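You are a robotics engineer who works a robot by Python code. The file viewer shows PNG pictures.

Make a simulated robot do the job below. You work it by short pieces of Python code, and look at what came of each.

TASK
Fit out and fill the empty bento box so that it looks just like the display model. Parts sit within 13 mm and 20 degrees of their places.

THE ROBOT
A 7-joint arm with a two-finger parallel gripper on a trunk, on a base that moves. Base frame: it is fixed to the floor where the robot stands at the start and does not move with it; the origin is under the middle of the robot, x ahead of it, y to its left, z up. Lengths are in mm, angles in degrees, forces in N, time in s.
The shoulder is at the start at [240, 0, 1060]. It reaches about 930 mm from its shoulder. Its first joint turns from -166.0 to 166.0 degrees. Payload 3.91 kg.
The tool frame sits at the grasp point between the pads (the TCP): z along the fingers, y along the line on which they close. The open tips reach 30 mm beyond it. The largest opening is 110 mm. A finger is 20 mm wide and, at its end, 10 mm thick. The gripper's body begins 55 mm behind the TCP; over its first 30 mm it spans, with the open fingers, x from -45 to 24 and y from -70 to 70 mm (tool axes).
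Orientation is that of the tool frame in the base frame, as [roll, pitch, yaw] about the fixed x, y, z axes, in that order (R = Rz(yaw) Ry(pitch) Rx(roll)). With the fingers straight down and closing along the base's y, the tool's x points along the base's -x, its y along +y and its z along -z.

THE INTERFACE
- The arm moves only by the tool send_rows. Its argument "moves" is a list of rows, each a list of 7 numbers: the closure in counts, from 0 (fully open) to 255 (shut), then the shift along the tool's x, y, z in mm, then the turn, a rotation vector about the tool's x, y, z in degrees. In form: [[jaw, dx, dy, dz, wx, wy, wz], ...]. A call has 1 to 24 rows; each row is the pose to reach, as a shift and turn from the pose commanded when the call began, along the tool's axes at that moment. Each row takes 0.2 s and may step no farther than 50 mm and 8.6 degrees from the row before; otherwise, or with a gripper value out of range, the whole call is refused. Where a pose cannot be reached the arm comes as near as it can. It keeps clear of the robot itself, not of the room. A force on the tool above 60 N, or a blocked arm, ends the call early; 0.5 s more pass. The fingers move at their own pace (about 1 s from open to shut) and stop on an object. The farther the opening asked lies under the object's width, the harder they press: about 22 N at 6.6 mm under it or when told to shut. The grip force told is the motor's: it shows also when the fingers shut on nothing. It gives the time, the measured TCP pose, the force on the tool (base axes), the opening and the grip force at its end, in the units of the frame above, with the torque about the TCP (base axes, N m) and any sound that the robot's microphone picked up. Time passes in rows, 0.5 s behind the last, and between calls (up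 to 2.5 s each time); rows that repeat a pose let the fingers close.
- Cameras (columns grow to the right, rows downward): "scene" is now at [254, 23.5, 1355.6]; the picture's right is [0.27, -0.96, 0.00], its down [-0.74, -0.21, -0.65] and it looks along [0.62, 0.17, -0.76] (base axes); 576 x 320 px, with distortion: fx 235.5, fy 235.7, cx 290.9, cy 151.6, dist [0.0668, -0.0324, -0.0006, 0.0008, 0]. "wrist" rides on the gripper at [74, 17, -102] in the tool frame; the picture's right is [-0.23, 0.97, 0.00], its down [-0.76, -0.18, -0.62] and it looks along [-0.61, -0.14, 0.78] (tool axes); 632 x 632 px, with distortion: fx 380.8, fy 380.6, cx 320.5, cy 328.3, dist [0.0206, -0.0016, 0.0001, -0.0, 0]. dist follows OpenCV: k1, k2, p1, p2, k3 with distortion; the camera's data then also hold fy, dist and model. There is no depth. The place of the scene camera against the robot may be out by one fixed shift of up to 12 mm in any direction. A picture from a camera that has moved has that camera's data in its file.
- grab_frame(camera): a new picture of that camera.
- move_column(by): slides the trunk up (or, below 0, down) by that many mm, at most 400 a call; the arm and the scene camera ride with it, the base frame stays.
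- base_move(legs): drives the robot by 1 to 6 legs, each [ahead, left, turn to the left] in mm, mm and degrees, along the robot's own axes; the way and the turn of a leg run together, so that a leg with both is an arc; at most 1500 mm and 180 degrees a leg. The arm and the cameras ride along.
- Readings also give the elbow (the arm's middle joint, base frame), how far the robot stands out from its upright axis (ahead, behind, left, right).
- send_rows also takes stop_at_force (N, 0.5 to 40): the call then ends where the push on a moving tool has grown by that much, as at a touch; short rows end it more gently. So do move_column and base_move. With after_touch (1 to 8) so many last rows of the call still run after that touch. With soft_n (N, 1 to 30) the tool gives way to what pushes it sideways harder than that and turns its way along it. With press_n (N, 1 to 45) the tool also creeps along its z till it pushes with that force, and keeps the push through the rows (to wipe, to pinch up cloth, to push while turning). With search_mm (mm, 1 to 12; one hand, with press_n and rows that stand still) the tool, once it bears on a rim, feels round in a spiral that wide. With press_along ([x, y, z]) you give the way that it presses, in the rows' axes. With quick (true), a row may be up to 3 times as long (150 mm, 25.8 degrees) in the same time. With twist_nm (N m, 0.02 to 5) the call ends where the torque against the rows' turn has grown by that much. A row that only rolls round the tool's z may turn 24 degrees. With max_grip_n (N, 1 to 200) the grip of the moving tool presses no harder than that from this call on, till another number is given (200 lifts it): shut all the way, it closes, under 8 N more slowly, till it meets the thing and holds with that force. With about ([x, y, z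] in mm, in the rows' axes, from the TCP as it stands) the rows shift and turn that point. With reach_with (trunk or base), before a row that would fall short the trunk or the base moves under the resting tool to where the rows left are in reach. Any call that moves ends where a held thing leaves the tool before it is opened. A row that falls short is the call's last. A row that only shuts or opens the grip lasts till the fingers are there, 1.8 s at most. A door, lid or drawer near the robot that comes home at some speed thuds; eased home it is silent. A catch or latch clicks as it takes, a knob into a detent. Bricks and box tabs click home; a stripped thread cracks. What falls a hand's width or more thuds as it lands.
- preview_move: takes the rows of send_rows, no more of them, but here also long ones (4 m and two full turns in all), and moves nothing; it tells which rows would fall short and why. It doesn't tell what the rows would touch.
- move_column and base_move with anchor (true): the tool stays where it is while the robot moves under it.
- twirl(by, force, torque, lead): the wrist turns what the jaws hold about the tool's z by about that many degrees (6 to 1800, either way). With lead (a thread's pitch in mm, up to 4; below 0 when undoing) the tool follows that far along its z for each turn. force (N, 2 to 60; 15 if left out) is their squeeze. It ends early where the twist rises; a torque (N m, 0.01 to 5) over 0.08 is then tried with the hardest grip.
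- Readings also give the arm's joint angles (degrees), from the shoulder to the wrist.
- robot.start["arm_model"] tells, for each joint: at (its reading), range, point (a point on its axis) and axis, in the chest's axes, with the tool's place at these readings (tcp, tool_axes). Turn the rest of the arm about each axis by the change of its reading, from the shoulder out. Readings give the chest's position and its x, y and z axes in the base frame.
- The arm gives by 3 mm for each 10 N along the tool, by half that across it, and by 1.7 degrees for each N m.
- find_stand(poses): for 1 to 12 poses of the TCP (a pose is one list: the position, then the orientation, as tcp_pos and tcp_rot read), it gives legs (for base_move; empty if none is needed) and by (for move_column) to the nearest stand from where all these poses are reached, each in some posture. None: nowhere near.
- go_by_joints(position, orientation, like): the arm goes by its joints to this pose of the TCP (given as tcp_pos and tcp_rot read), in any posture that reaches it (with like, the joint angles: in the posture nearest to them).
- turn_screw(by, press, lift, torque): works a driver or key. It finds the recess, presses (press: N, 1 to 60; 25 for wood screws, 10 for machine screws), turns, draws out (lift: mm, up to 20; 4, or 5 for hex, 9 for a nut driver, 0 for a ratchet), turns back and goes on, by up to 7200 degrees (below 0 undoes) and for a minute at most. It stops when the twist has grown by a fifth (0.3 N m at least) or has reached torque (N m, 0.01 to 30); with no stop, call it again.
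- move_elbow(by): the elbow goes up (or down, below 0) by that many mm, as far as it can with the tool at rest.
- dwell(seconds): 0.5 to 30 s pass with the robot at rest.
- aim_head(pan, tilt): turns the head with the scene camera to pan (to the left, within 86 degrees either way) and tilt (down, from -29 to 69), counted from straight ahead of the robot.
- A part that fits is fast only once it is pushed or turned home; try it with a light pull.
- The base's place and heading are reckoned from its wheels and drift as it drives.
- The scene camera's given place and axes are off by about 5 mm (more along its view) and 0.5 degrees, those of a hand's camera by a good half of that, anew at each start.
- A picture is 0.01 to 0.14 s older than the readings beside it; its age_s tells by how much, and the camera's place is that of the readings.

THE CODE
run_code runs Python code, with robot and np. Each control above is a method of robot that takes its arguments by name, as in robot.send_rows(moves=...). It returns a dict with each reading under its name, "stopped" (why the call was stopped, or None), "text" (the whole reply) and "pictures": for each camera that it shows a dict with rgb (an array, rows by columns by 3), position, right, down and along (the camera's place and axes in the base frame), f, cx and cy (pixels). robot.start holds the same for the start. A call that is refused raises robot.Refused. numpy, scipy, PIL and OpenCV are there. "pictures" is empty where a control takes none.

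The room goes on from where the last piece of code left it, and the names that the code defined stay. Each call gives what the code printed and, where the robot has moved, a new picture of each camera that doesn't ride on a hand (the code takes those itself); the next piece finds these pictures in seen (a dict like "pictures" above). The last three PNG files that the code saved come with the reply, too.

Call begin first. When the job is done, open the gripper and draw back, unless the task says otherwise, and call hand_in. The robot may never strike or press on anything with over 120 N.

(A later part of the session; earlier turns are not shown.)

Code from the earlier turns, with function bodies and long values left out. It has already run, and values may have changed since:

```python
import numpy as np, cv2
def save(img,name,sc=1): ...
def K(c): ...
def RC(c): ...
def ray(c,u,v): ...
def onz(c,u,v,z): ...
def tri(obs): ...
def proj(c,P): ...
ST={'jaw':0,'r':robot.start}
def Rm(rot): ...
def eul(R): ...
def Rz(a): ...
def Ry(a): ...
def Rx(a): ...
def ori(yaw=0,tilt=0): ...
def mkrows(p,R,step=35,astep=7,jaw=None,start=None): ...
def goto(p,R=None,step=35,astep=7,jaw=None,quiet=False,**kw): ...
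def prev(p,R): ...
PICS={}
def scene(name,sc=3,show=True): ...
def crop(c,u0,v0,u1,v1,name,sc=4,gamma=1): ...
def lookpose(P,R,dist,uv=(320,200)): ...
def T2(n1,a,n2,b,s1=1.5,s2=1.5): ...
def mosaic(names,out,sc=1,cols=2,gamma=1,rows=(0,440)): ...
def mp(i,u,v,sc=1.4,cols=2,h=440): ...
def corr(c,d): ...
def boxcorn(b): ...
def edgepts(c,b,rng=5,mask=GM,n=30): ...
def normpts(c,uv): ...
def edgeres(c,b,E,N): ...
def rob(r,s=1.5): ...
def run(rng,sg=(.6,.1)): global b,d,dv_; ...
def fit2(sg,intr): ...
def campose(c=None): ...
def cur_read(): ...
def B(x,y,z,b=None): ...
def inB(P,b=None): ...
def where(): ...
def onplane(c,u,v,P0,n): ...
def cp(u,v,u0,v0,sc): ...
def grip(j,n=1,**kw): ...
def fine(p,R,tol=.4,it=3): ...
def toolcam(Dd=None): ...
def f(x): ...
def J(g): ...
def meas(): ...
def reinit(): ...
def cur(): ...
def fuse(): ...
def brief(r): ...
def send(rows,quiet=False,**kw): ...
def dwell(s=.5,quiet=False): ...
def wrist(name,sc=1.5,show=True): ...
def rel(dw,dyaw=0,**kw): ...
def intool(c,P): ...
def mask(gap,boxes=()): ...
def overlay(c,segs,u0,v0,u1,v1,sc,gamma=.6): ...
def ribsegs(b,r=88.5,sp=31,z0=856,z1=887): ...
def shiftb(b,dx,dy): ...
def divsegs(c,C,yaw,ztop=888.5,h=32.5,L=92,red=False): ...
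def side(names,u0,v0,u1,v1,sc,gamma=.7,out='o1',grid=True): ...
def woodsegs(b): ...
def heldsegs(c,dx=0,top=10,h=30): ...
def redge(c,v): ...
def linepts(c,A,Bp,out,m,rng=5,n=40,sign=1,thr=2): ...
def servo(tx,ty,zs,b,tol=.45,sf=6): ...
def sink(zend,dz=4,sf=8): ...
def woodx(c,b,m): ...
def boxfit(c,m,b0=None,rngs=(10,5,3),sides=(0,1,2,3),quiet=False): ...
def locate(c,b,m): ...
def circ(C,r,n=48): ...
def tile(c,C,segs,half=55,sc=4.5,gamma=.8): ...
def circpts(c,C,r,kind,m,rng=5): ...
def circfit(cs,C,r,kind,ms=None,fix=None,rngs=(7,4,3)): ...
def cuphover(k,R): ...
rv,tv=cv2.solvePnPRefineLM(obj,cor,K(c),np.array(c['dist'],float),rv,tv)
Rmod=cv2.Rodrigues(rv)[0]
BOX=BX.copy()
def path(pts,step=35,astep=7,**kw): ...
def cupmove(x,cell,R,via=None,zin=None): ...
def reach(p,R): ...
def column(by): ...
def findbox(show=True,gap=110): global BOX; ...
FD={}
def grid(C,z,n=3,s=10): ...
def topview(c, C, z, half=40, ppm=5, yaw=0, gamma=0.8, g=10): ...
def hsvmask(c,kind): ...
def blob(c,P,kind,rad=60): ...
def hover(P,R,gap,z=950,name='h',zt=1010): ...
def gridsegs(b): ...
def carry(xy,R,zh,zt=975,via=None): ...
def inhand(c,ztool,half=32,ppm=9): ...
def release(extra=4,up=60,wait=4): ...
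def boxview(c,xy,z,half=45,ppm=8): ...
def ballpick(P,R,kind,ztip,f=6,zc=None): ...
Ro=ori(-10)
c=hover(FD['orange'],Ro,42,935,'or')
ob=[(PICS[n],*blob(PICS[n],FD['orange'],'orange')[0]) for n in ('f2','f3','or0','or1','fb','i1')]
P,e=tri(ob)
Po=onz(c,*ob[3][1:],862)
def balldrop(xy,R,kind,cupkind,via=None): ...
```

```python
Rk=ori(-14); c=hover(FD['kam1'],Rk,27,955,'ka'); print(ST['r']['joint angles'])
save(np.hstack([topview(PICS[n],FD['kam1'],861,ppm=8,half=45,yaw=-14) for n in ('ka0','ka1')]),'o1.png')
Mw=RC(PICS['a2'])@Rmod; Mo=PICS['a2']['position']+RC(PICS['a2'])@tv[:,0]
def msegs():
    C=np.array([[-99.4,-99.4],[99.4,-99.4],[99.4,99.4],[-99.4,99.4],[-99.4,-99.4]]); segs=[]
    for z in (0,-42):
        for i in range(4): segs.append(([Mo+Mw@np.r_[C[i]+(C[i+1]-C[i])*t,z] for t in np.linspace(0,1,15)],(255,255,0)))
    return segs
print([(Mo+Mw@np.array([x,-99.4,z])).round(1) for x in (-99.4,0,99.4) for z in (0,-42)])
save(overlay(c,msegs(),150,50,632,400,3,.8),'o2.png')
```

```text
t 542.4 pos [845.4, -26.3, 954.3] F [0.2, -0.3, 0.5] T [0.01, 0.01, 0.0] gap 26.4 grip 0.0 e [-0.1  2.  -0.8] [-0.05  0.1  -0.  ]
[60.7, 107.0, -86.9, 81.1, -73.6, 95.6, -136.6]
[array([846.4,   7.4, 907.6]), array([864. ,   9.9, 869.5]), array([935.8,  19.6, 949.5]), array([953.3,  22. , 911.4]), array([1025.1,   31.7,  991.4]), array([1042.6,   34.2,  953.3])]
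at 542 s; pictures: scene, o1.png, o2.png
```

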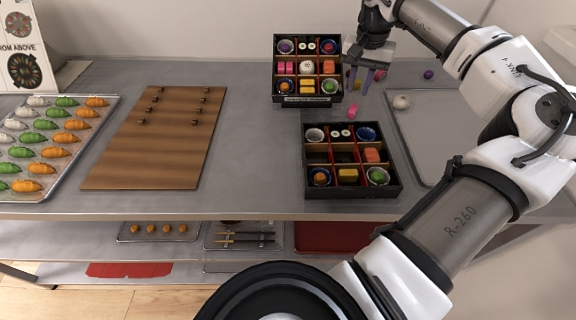

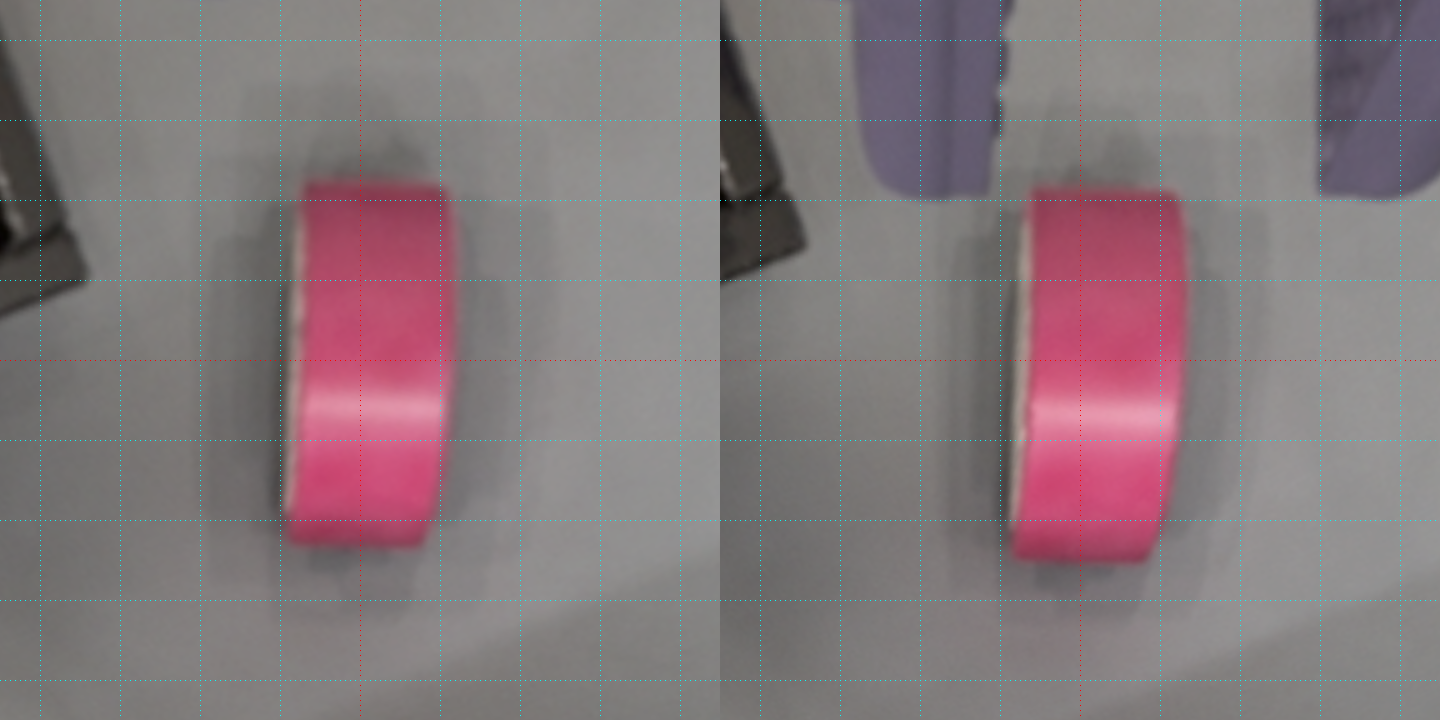

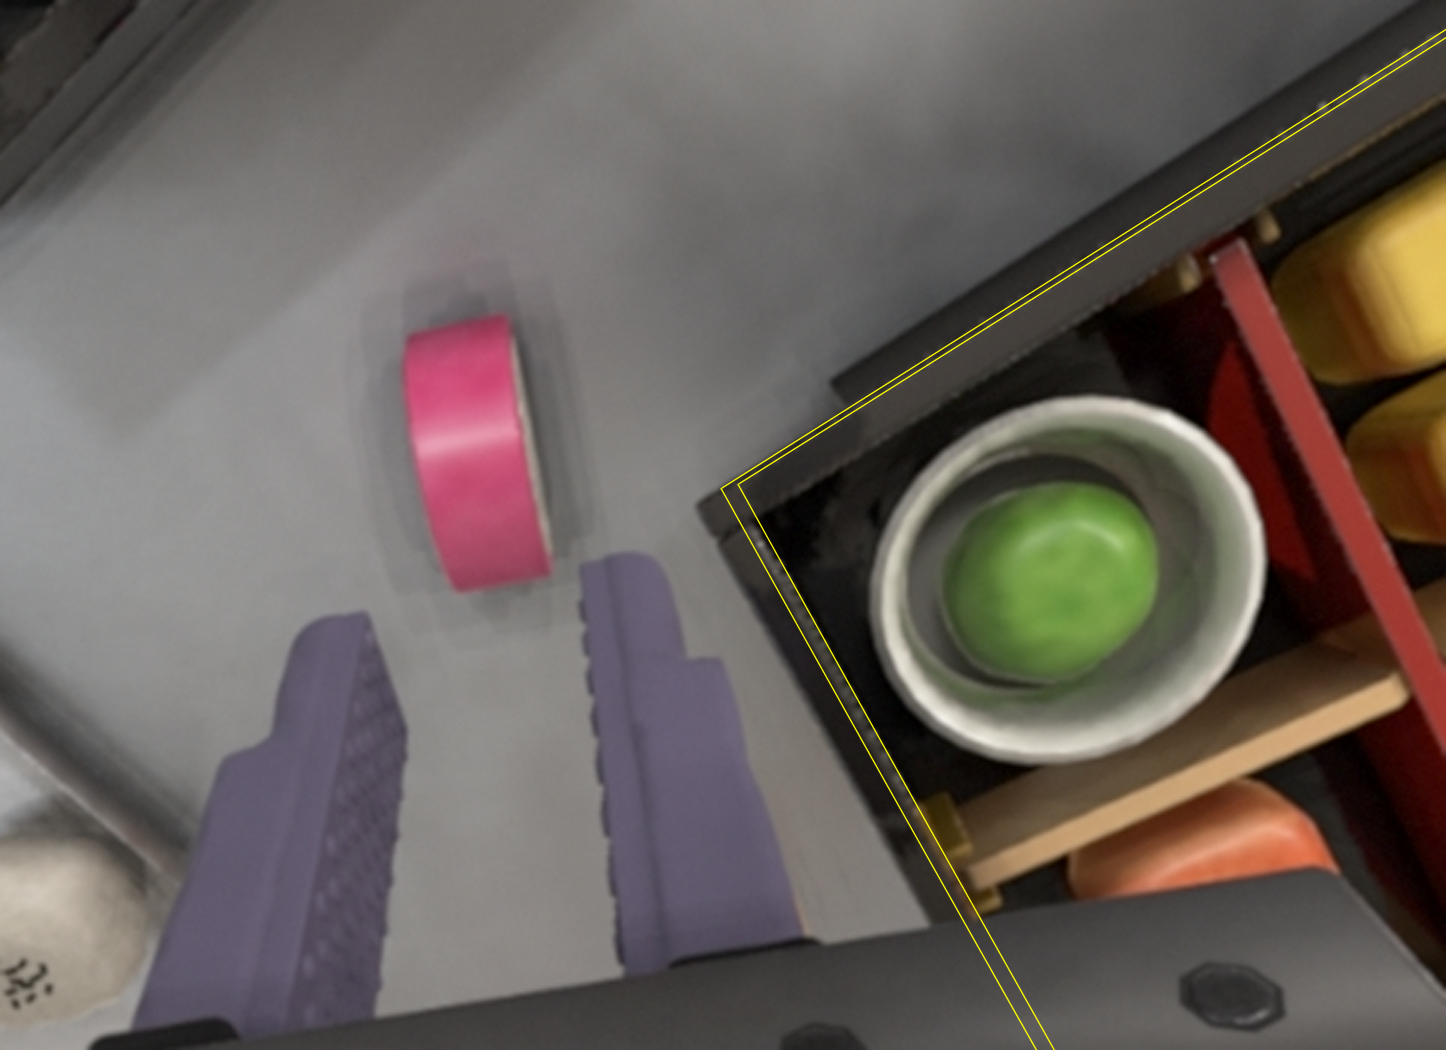

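```python
Pk=FD['kam1']+Rk@np.array([0,-2.6,0]); Rk=ori(-16.2)
goto([Pk[0],Pk[1],945],Rk,step=8,quiet=True); r=goto([Pk[0],Pk[1],915],Rk,step=4,stop_at_force=3); c=wrist('g0',show=False)
save(topview(c,Pk,861,ppm=8,half=45,yaw=-16.2),'o1.png'); crop('g0',180,130,520,400,'c1',3.5)
```

```text
t 545.2 pos [846.1, -31.8, 915.0] F [-0.6, -0.4, 1.0] T [-0.01, 0.01, 0.0] gap 26.4 grip 0.1 e [ 0.4 -0.9  0.1] [-0.03  0.03  0.08]
at 545 s; pictures: scene, o1.png, c1.png
```

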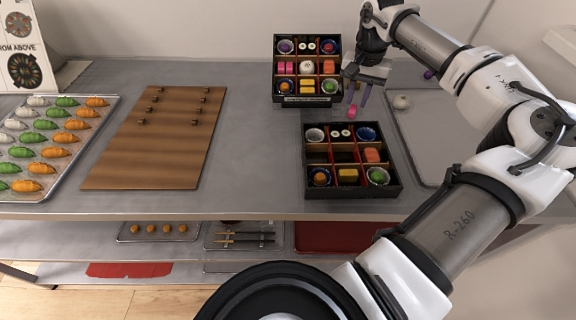

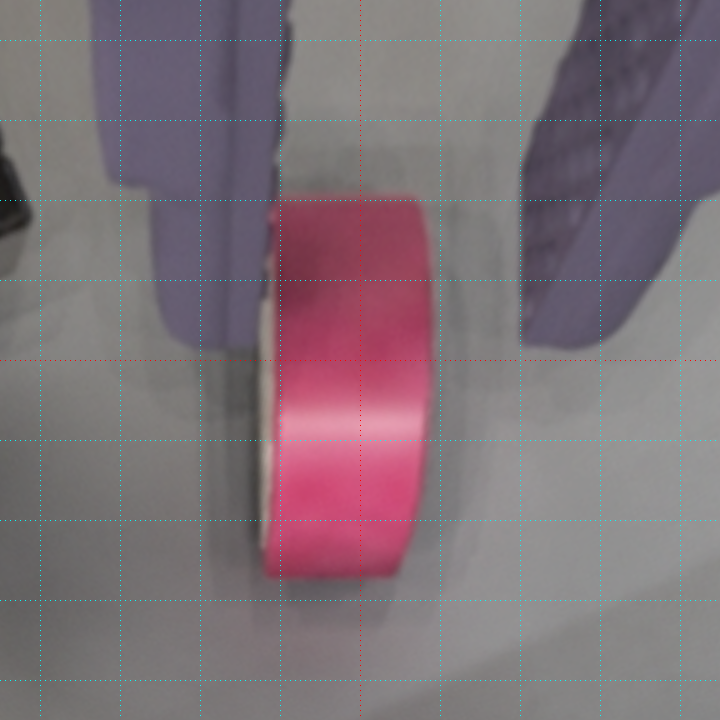

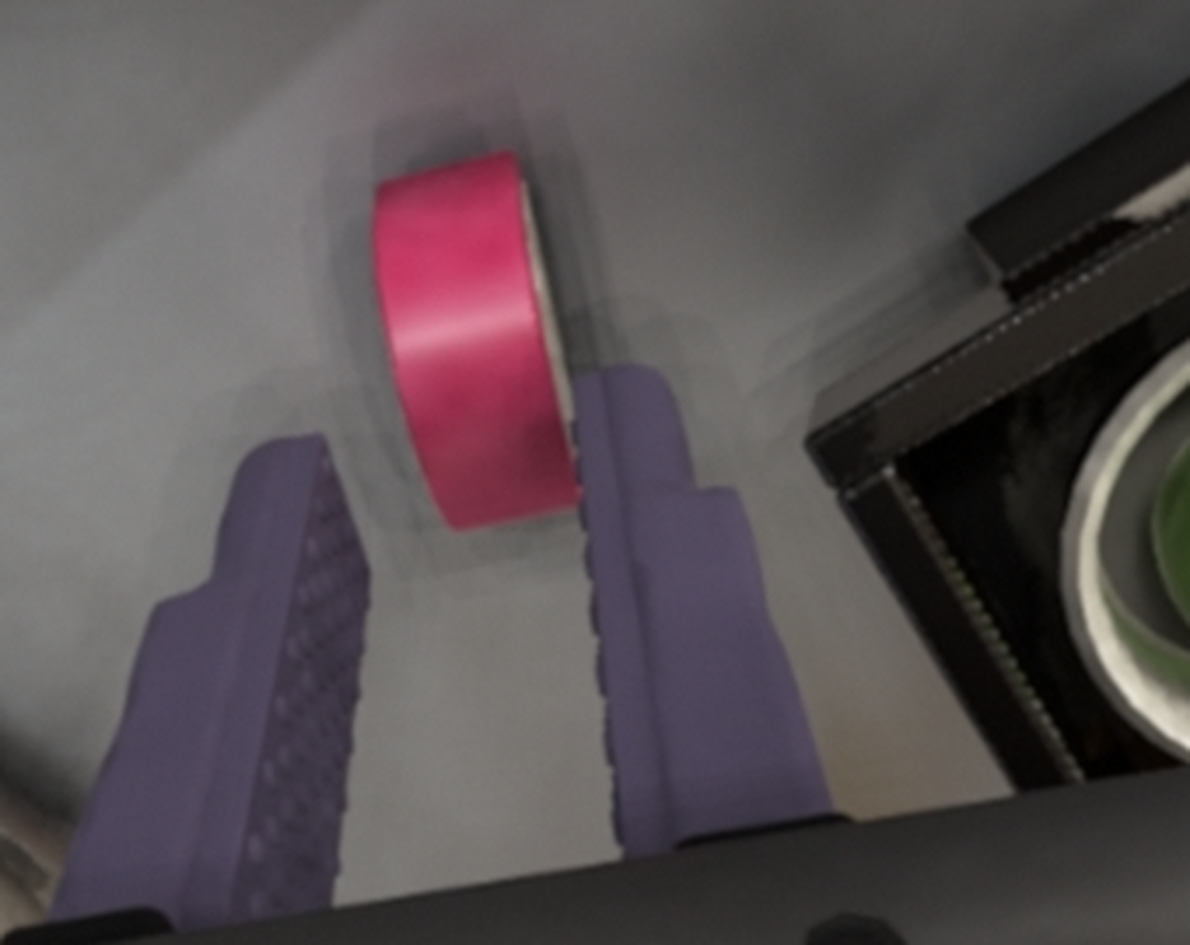

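```python
Pk2=cur()[0]+Rk@np.array([1.3,1.8,0])
r=goto([Pk2[0],Pk2[1],891],Rk,step=3,stop_at_force=3); assert not r['stopped']
r=grip(255,3,max_grip_n=7); rel([0,0,12],step=3); c=wrist('g2',show=False); save(inhand(c,30),'o1.png')
assert ST['r']['finger_gap']>12
rel(Rk@np.array([10,-8,0])+[0,0,30],step=10,quiet=True)
Rd=ori(BOX[2]); c=carry((0,55.3),Rd,940,zt=985); print(ST['r']['joint angles'])
```

```text
t 547.3 pos [846.0, -28.4, 890.8] F [0.0, 0.4, -0.2] T [-0.02, -0.04, -0.03] gap 26.4 grip 0.0 e [ 0.5 -0.   0.1] [-0.    0.04  0.01]
t 548.9 pos [845.9, -28.4, 890.7] F [-0.1, 0.9, -0.4] T [-0.01, 0.03, -0.02] gap 17.6 grip 6.0 e [ 0.5 -0.   0.1] [-0.    0.04  0.01]
    ['mean force: [-0.04, -0.05, -0.09]']
t 550.2 pos [844.5, -28.9, 903.1] F [-0.3, -0.4, -0.6] T [0.02, -0.02, 0.05] gap 17.6 grip 6.5 e [-0.  -0.5 -0. ] [0.07 0.   0.04]
t 555.6 pos [649.5, 51.5, 940.6] F [-0.7, -0.4, -1.0] T [0.01, -0.02, 0.01] gap 17.6 grip 6.3 e [-2.  -1.3  1.4] [-0.2   0.05  0.11]
[78.6, 106.5, -75.0, 125.5, -68.0, 92.3, -132.4]
at 556 s; pictures: scene, o1.png, o2.png
```

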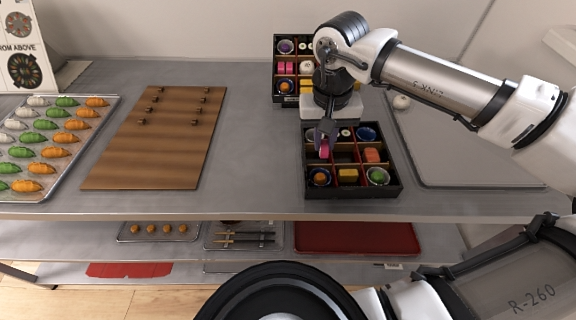

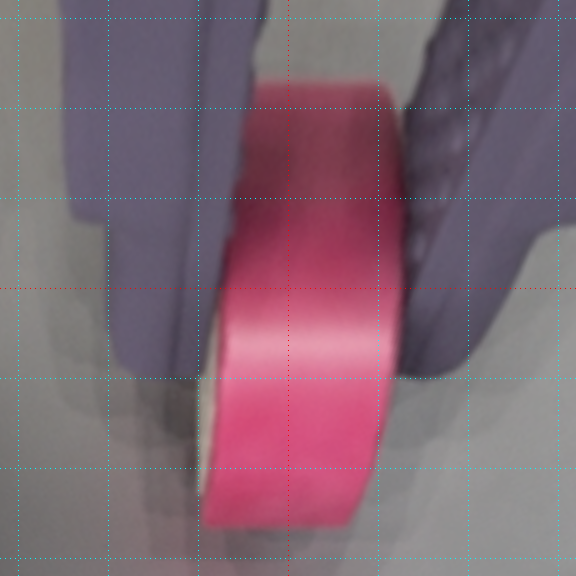

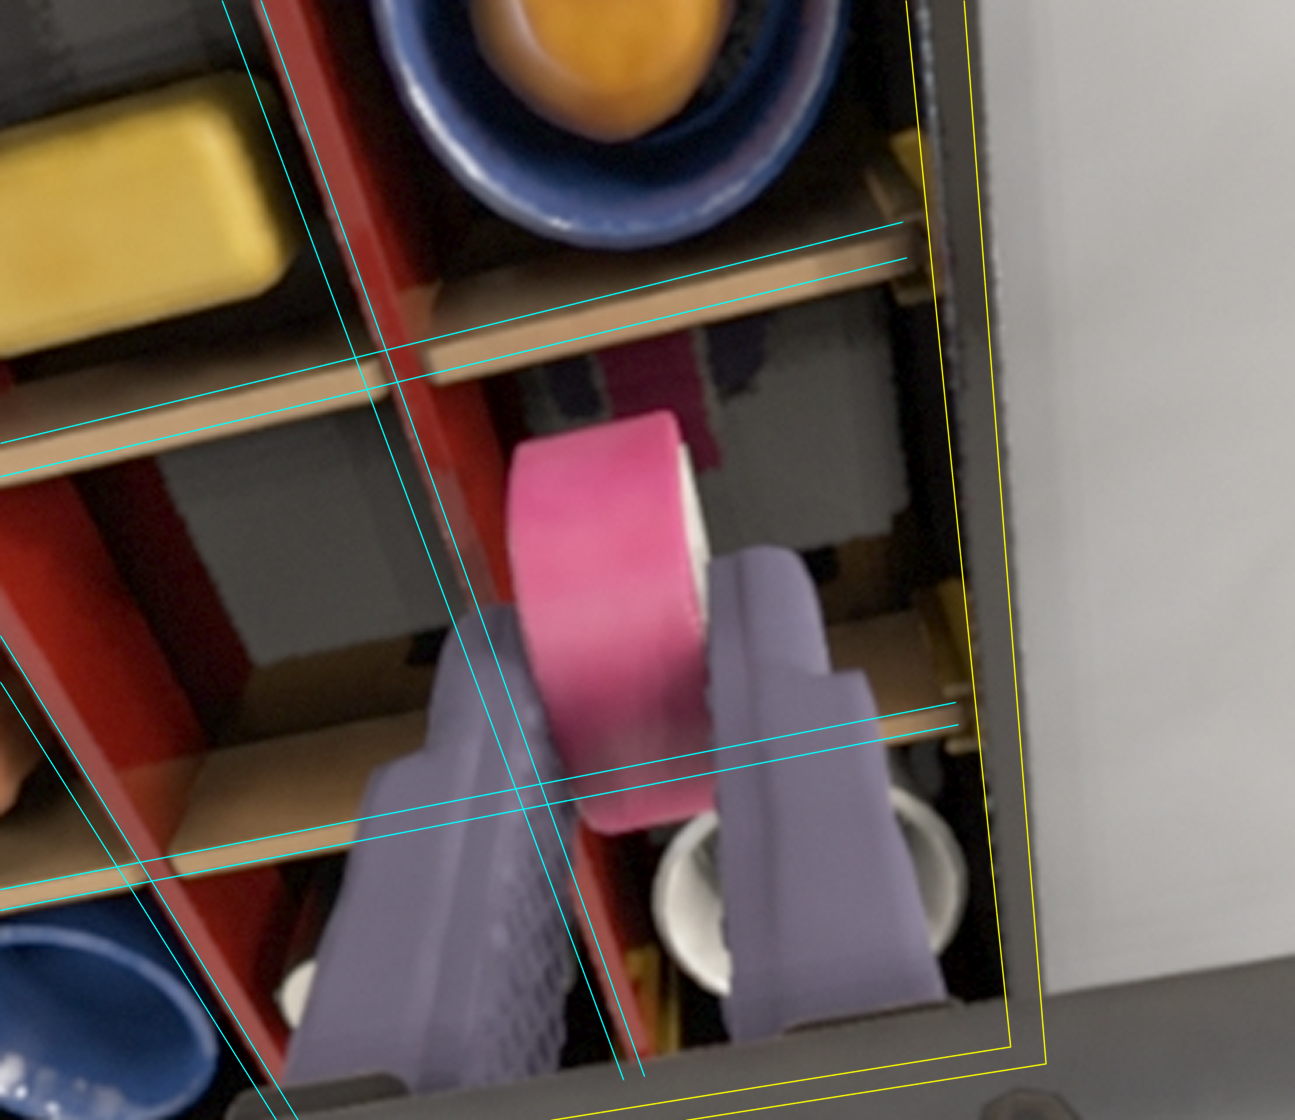

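```python
def gridoff(c,m,b=None):
    # offset of the real grid from the model (box axes), from the dividers' silhouette edges
    b=BOX if b is None else b; cam=inB(c['position'],b); out={}
    for ax in (0,1):
        o=[]
        for s_ in (-31,31):
            sg=1 if s_>cam[ax] else -1
            e=s_+sg*1.85; pt=lambda t:(B(e,t,887,b) if ax==0 else B(t,e,887,b))
            nrm=Rz(b[2])@np.eye(3)[ax]*sg
            cc=dict(c); im=c['rgb'].astype(float)
            if ax==1: cc['rgb']=np.repeat(np.clip(im[...,0]-im[...,1]*.7,0,255)[...,None],3,2)
            pts=linepts(cc,pt(-85),pt(85),nrm,m,sign=-1,rng=12,n=60,thr=2.5)
            if len(pts)>5:
                X=np.array([inB(onz(c,*q,887),b)[ax] for q in pts]); o.append((round(np.median(X)-e,1),len(pts)))
        out['xy'[ax]]=o
    return out
HB=[((-26,26),(-12,12),(15,45))]
print(gridoff(c,mask(18,HB)))
goto(B(0,57.6,932),Rd); c=wrist('pl',show=False); print(gridoff(c,mask(18,HB)))
save(overlay(c,gridsegs(BOX),130,80,500,400,3.5,.7),'o2.png')
```

```text
{'x': [(np.float64(1.1), 52), (np.float64(0.3), 27)], 'y': [(np.float64(3.5), 50), (np.float64(3.0), 30)]}
t 556.2 pos [650.7, 55.1, 933.0] F [-0.2, 0.8, -0.4] T [0.0, 0.0, 0.01] gap 17.6 grip 5.5 e [ 0.2 -0.6  0.7] [-0.14  0.07  0.06]
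{'x': [(np.float64(-0.5), 51), (np.float64(-1.0), 28)], 'y': [(np.float64(3.1), 47), (np.float64(2.9), 29)]}
at 556 s; pictures: scene, o2.png
```

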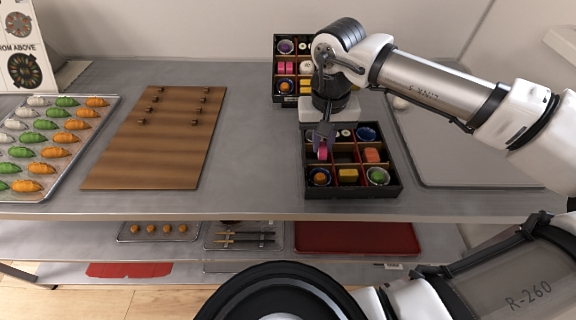

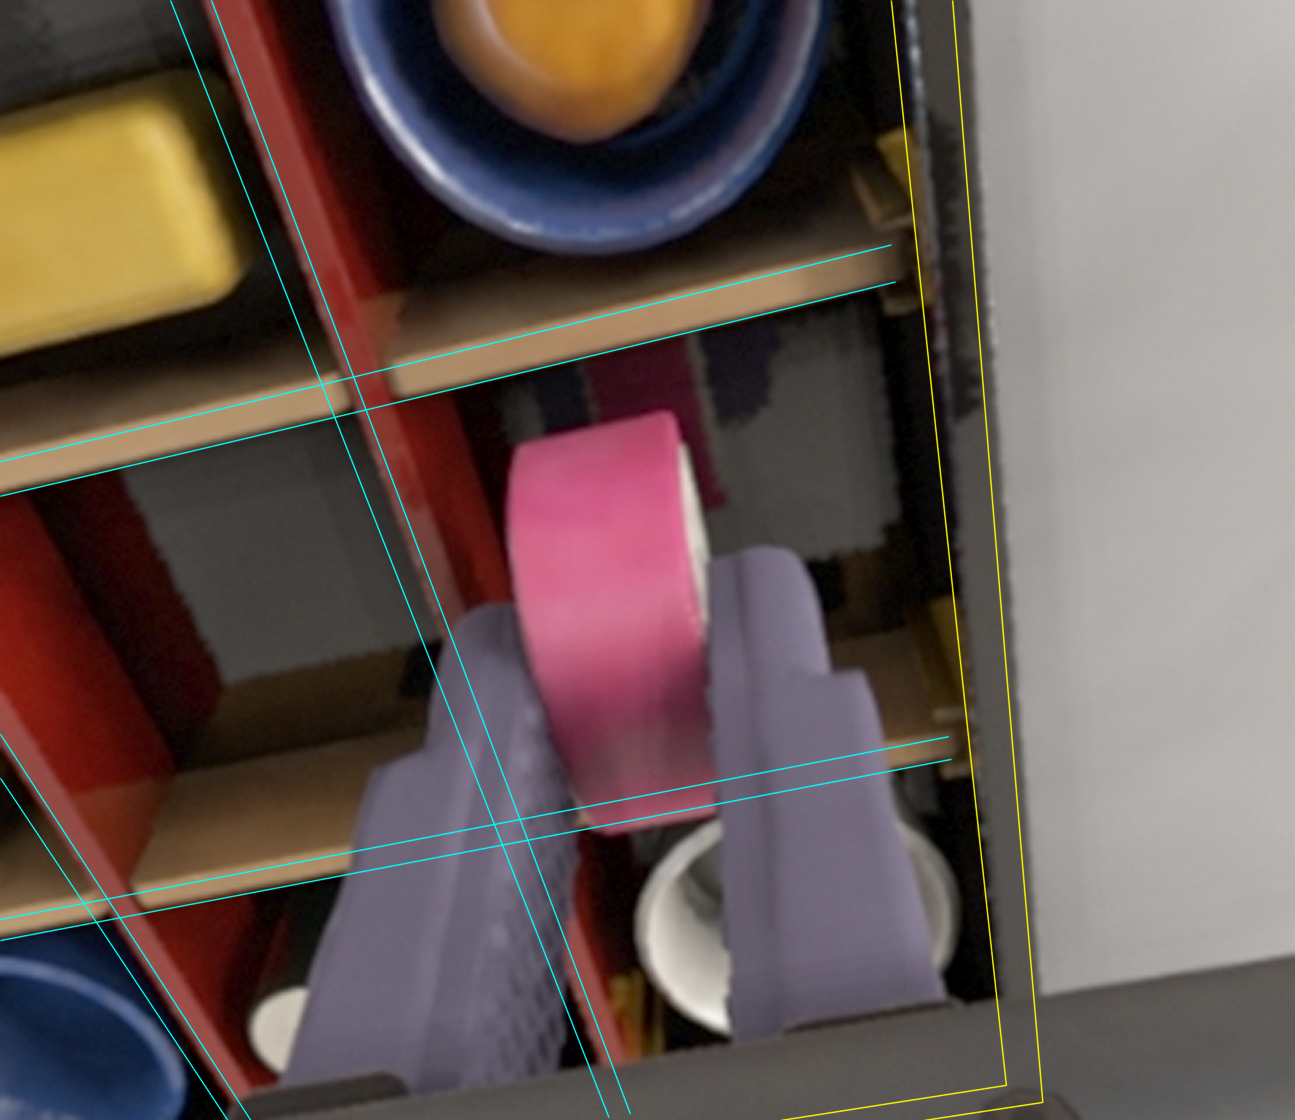

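```python
oy=3.0
r=goto(B(-.5,55.2+oy,894),Rd,step=3,stop_at_force=3); wrist('pl2',show=False)
assert r['tcp_pos'][2]<900
c=release(3.8,up=50); print(gridoff(c,mask(22))); a=boxview(c,(0,63.5),876)
grip(255,2,max_grip_n=15)
goto(B(-.5,78+oy,930),Rd,step=15); c=wrist('n0',show=False); o=gridoff(c,mask(0)); print(o); oy=np.mean([v[0] for v in o['y']])
r=goto(B(-.5,78+oy,897),Rd,step=3,stop_at_force=3); wrist('n1',show=False)
assert not r['stopped']
r=goto(B(-.5,69.2+oy-.7,897),Rd,step=1.2,stop_at_force=3); wrist('n2',show=False)
goto(B(-.5,75+oy,897),Rd,step=2,quiet=True); rel([0,0,30],step=8,quiet=True); goto(B(0,55,990),Rd,jaw=J(70)); c=wrist('n3',show=False)
save(np.hstack([a,boxview(c,(0,63.5),876)]),'o1.png'); mosaic(['n1','n2'],'m',1.2,gamma=.8); print(gridoff(c,mask(70)))
```

```text
t 559.5 pos [651.4, 54.8, 896.6] F [-1.3, 0.0, 0.2] T [0.02, -0.01, -0.02] gap 17.6 grip 5.7 e [ 0.2 -0.6  0.7] [-0.14  0.07  0.06]
    ["stopped in row 13: the force on the tool changed by as much as was asked; the commanded pose now lies on the row's line, as far along as the tool got"]
t 562.5 pos [650.9, 56.5, 947.2] F [-0.6, -0.1, -0.2] T [0.01, 0.02, 0.0] gap 21.9 grip 0.1 e [-0.4  0.7  0.9] [-0.01 -0.01  0.08]
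{'x': [(np.float64(-0.6), 54), (np.float64(-1.0), 32)], 'y': [(np.float64(2.1), 50), (np.float64(2.0), 34)]}
t 563.6 pos [650.9, 57.0, 946.4] F [0.5, 0.6, 0.3] T [0.0, 0.0, 0.02] gap 0.1 grip 17.1 e [-0.4  0.7  0.9] [-0.01 -0.01  0.08]
    ['mean force: [-0.06, 0.08, 0.13]']
t 564.5 pos [646.8, 77.5, 930.5] F [-0.5, 0.3, 0.4] T [0.01, 0.03, 0.01] gap 0.1 grip 17.8 e [-0.1 -1.4  0.4] [-0.21 -0.01  0.05]
{'x': [(np.float64(-0.8), 42), (np.float64(-1.4), 40)], 'y': [(np.float64(3.3), 36), (np.float64(3.0), 45)]}
t 567.4 pos [647.0, 78.9, 897.0] F [0.3, 0.8, -0.8] T [0.03, -0.01, 0.03] gap 0.1 grip 17.4 e [-0.1  1.1 -0.1] [-0.07 -0.    0.09]
t 569.5 pos [647.4, 68.7, 896.9] F [-0.2, -0.2, 0.8] T [0.0, 0.03, -0.01] gap 0.1 grip 17.7 e [-0.9 -0.4 -0.2] [-0.08 -0.03  0.1 ]
t 572.9 pos [651.5, 51.4, 988.6] F [0.4, -0.7, 0.3] T [-0.02, -0.03, 0.0] gap 69.9 grip 0.1 e [ 0.1 -1.6 -1.6] [ 0.19 -0.2   0.05]
{'x': [(np.float64(-0.2), 57), (np.float64(0.3), 44)], 'y': [(np.float64(2.2), 38), (np.float64(2.8), 60)]}
at 573 s; pictures: scene, o1.png, m.png
```

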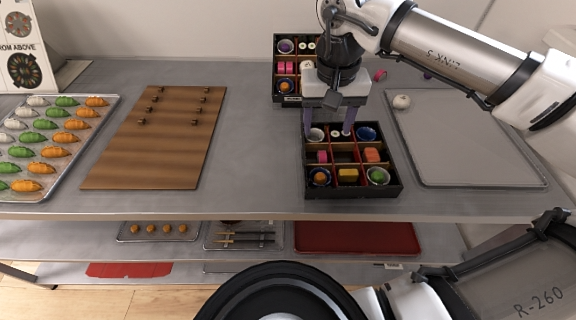

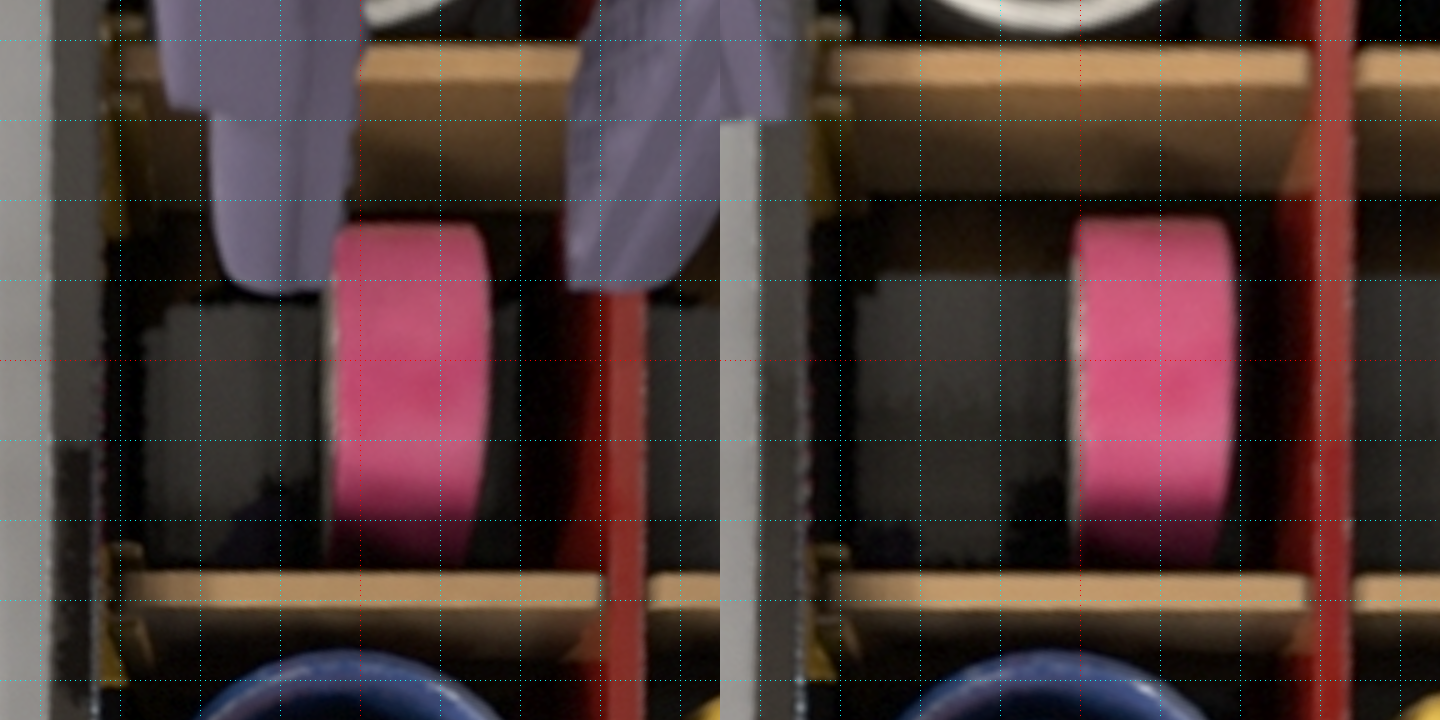

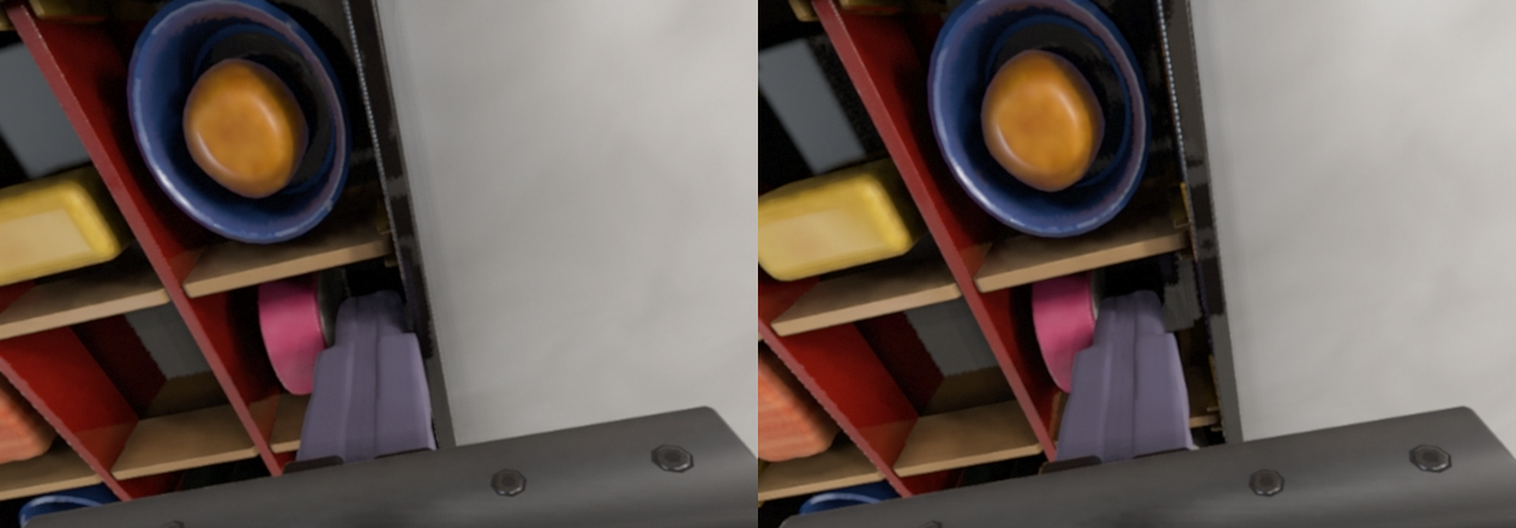

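```python
Rr_=ori(-67.6); c=hover(FD['sesame'],Rr_,62,945,'ri'); print(ST['r']['joint angles'])
save(np.hstack([topview(PICS[n],FD['sesame'],z,ppm=7,half=45,yaw=-67.6) for n,z in (('ri0',869),('ri1',869),('ri1',884))]),'o1.png'); crop('ri1',150,100,520,400,'c1',3)
```

```text
t 577.5 pos [891.0, -166.8, 944.8] F [-0.4, 0.2, -0.3] T [-0.04, -0.02, -0.03] gap 62.6 grip 0.1 e [ 0.4 -1.2 -0.4] [ 0.22 -0.04 -0.11]
[57.8, 105.6, -93.7, 54.4, -75.0, 96.0, -107.6]
at 577 s; pictures: scene, o1.png, c1.png
```

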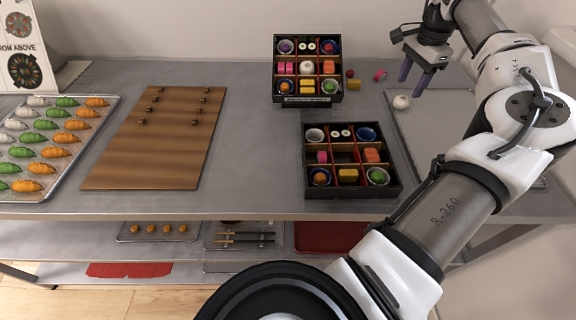

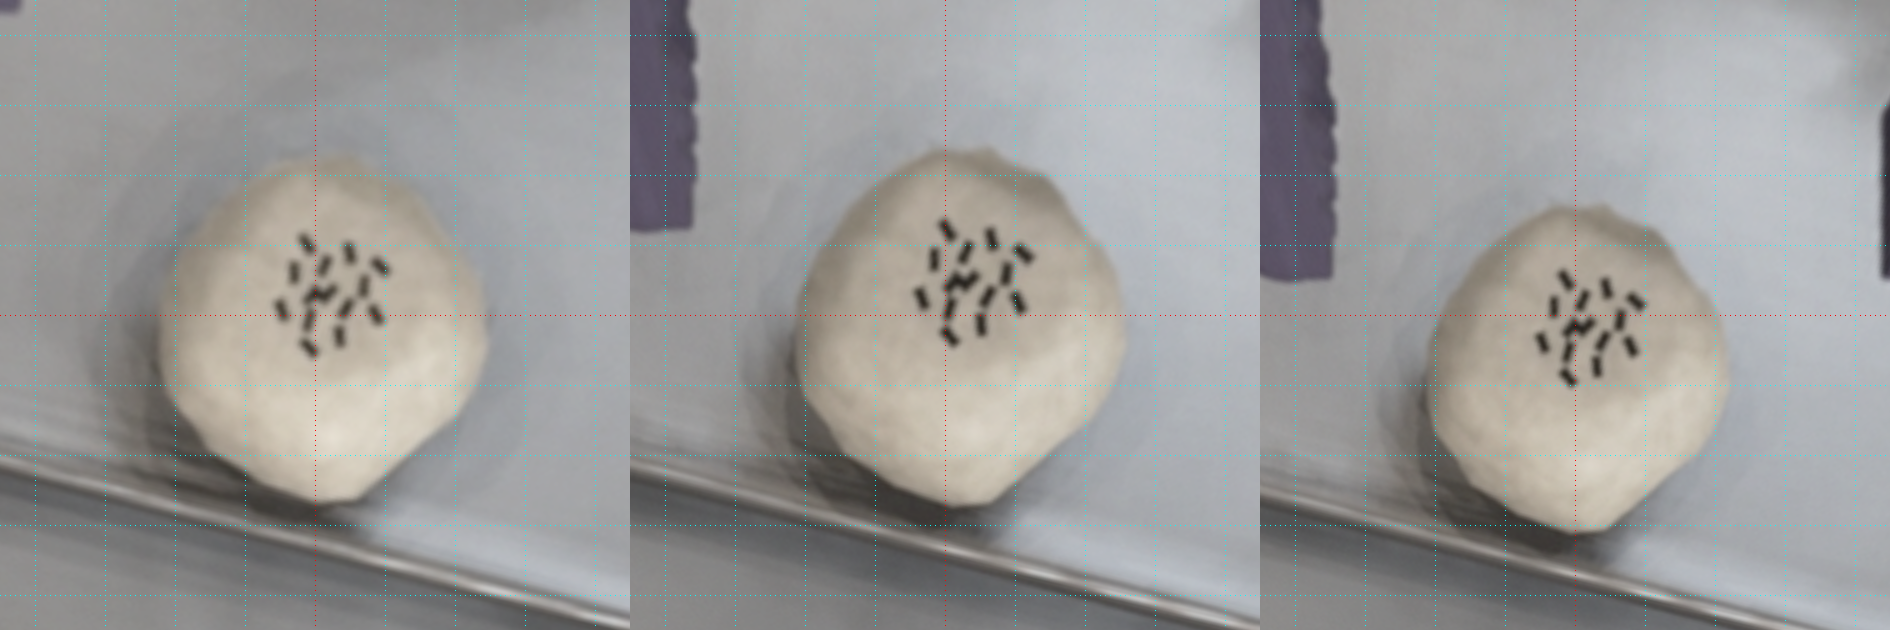

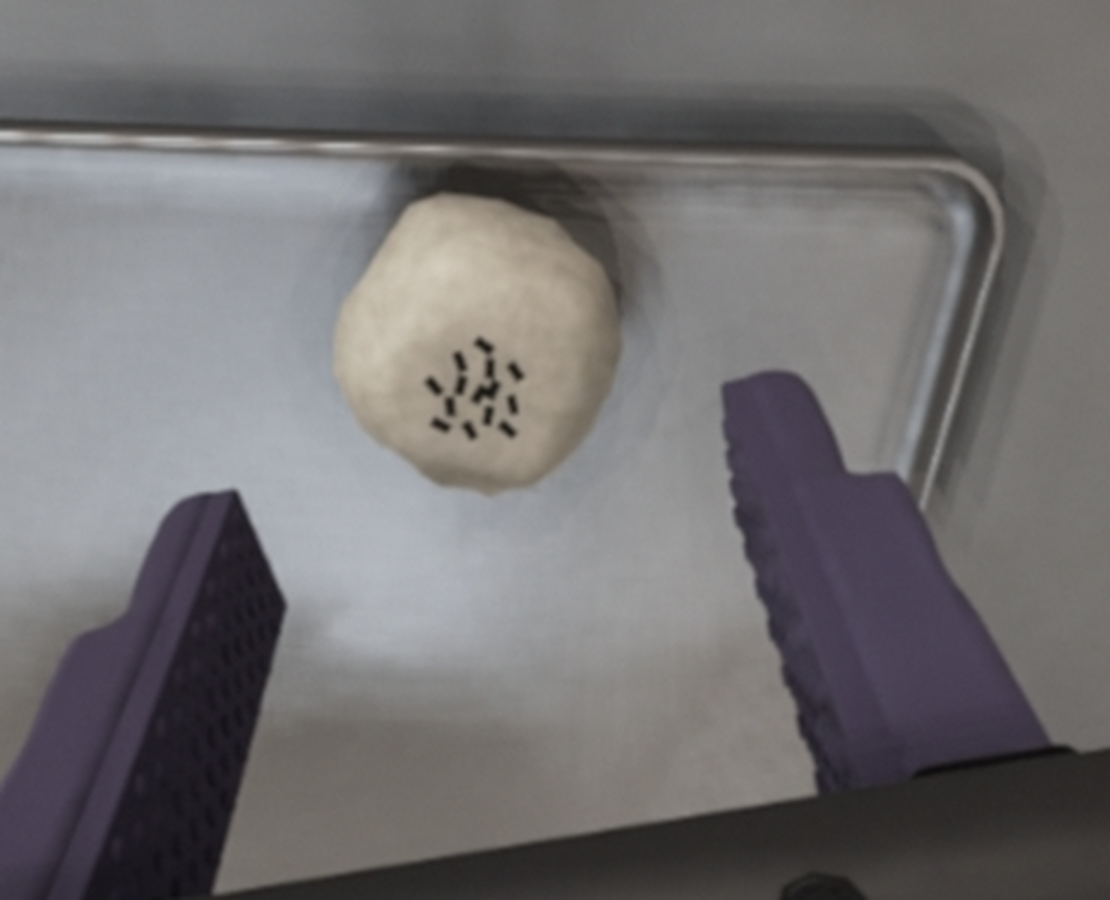

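```python
print(cur())
print(FD)
c=wrist('r2',True)
```

```text
(array([ 890.93048023, -165.90091712,  944.96774416]), array([[-0.38092221,  0.92460709,  0.00005484],
       [ 0.92460705,  0.38092217,  0.00031659],
       [ 0.00027183,  0.0001713 , -0.99999995]]))
{'salmon': array([ 578.2, -193.4,  868.1]), 'green': array([ 635.4, -223.2,  869.4]), 'tam1': array([ 739.5, -240.5,  867.5]), 'mak1': array([ 756.2, -309.9,  880.7]), 'mak2': array([ 826.4, -350.5,  884.7]), 'sesame': array([ 890.9, -165.8,  882.7]), 'orange': array([881.3, -93.8, 859.8]), 'kam1': array([845.97911344, -27.8535245 , 863.        ]), 'tam2': array([972.89645926, -30.63638649, 863.        ]), 'red': array([1032.62518986,  -21.62997825,  863.        ]), 'kam2': array([1033.52593955, -118.79786118,  863.        ]), 'rice': array([ 891.68684988, -165.13865134,  863.        ])}
at 577 s; pictures: r2.png
```

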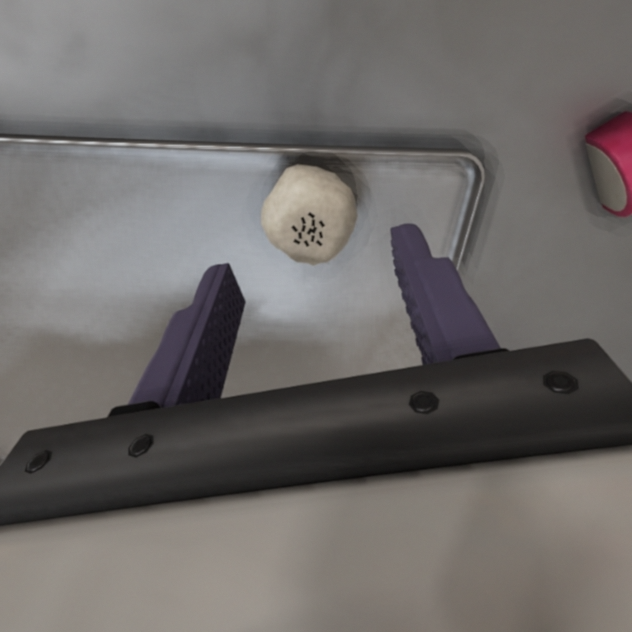

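```python
c=PICS['r2']
save(np.hstack([inhand(c,945-869,half=45,ppm=7),inhand(c,945-883,half=45,ppm=7)]),'a.png')
```

```text
at 577 s; pictures: a.png
```

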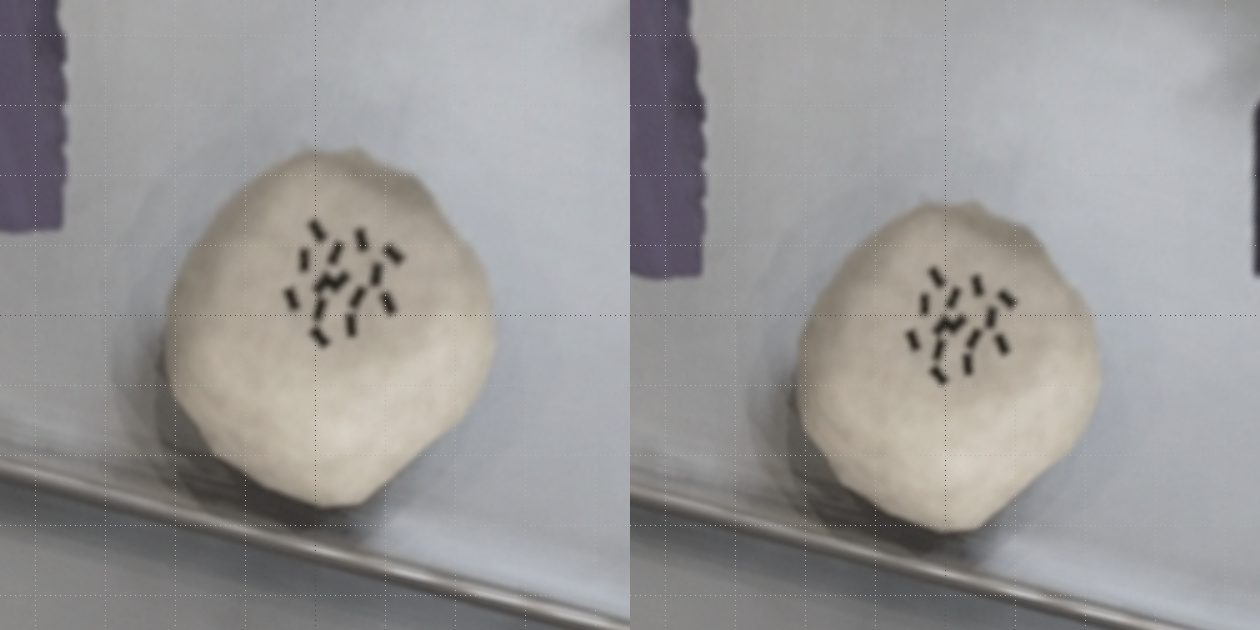

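```python
p,R=cur(); P=p+Rz(-67.6)@np.array([-1.6,-2.1,0])
r=goto([P[0],P[1],920],Rr_,step=8,quiet=True); wrist('g0',show=False)
r=goto([P[0],P[1],897.5],Rr_,step=4,stop_at_force=3); wrist('g1',show=False)
mosaic(['g0','g1'],'m',1.3,gamma=.8)
save(inhand(PICS['g1'],897.5-869,half=45,ppm=8),'a.png')
```

```text
t 580.3 pos [886.8, -166.9, 897.6] F [0.2, -0.1, -0.3] T [0.01, 0.0, 0.0] gap 62.6 grip 0.1 e [-1.2 -1.7 -0.3] [ 0.29 -0.09 -0.12]
at 580 s; pictures: scene, m.png, a.png
```

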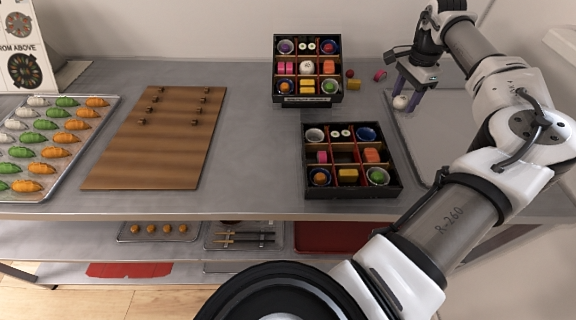

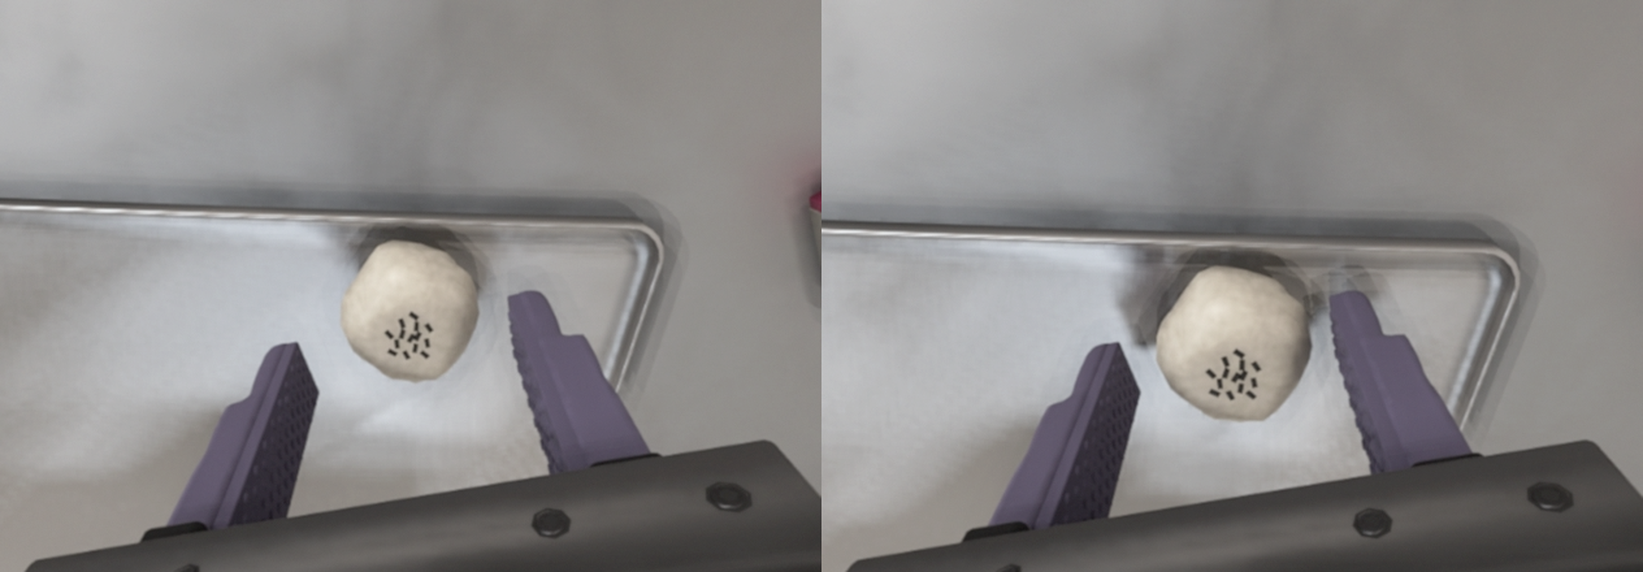

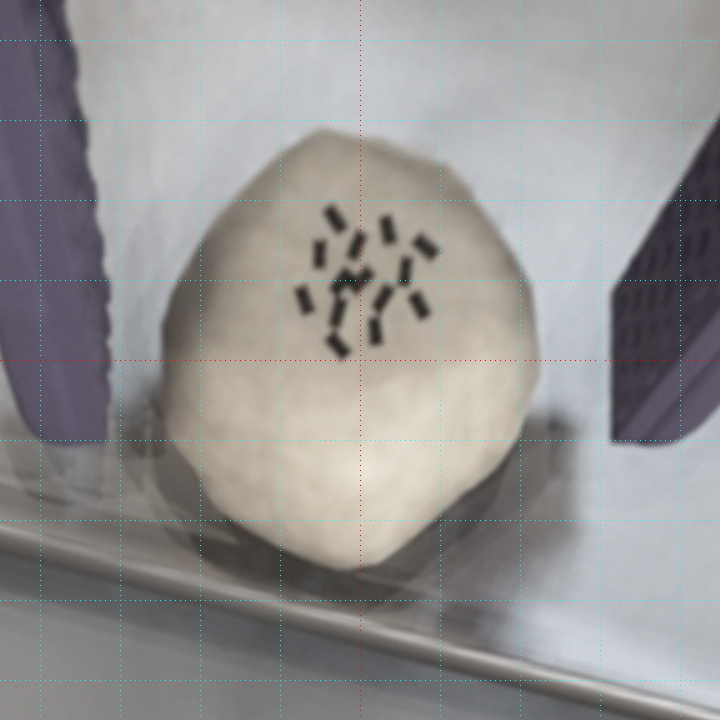

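```python
rel(Rz(-67.6)@np.array([0,1.0,-1.0]),quiet=True)
r=grip(255,3,max_grip_n=8); wrist('g1',show=False); rel([0,0,10],step=3); wrist('g2',show=False); dwell(2); wrist('g3',show=False)
side(['g1','g2','g3'],190,150,440,400,2.4,.8)
```

```text
t 583.2 pos [888.5, -165.1, 896.5] F [0.3, 0.2, -0.3] T [0.04, 0.0, 0.01] gap 44.1 grip 6.3 e [ 0.  -0.3  0.1] [ 0.28 -0.06 -0.08]
    ['mean force: [0.17, 0.08, -0.01]']
t 584.3 pos [890.7, -166.2, 906.4] F [0.3, -0.7, -0.4] T [0.0, -0.02, 0.0] gap 44.1 grip 6.4 e [ 0.8 -1.2 -0.3] [ 0.27 -0.06 -0.11]
t 586.3 pos [890.6, -166.3, 906.3] F [0.1, 0.6, 0.3] T [0.03, -0.03, -0.01] gap 44.1 grip 6.8 e [ 0.8 -1.2 -0.3] [ 0.27 -0.06 -0.11]
    ['mean force: [0.07, -0.03, -0.47]']
at 586 s; pictures: scene, o1.png
```

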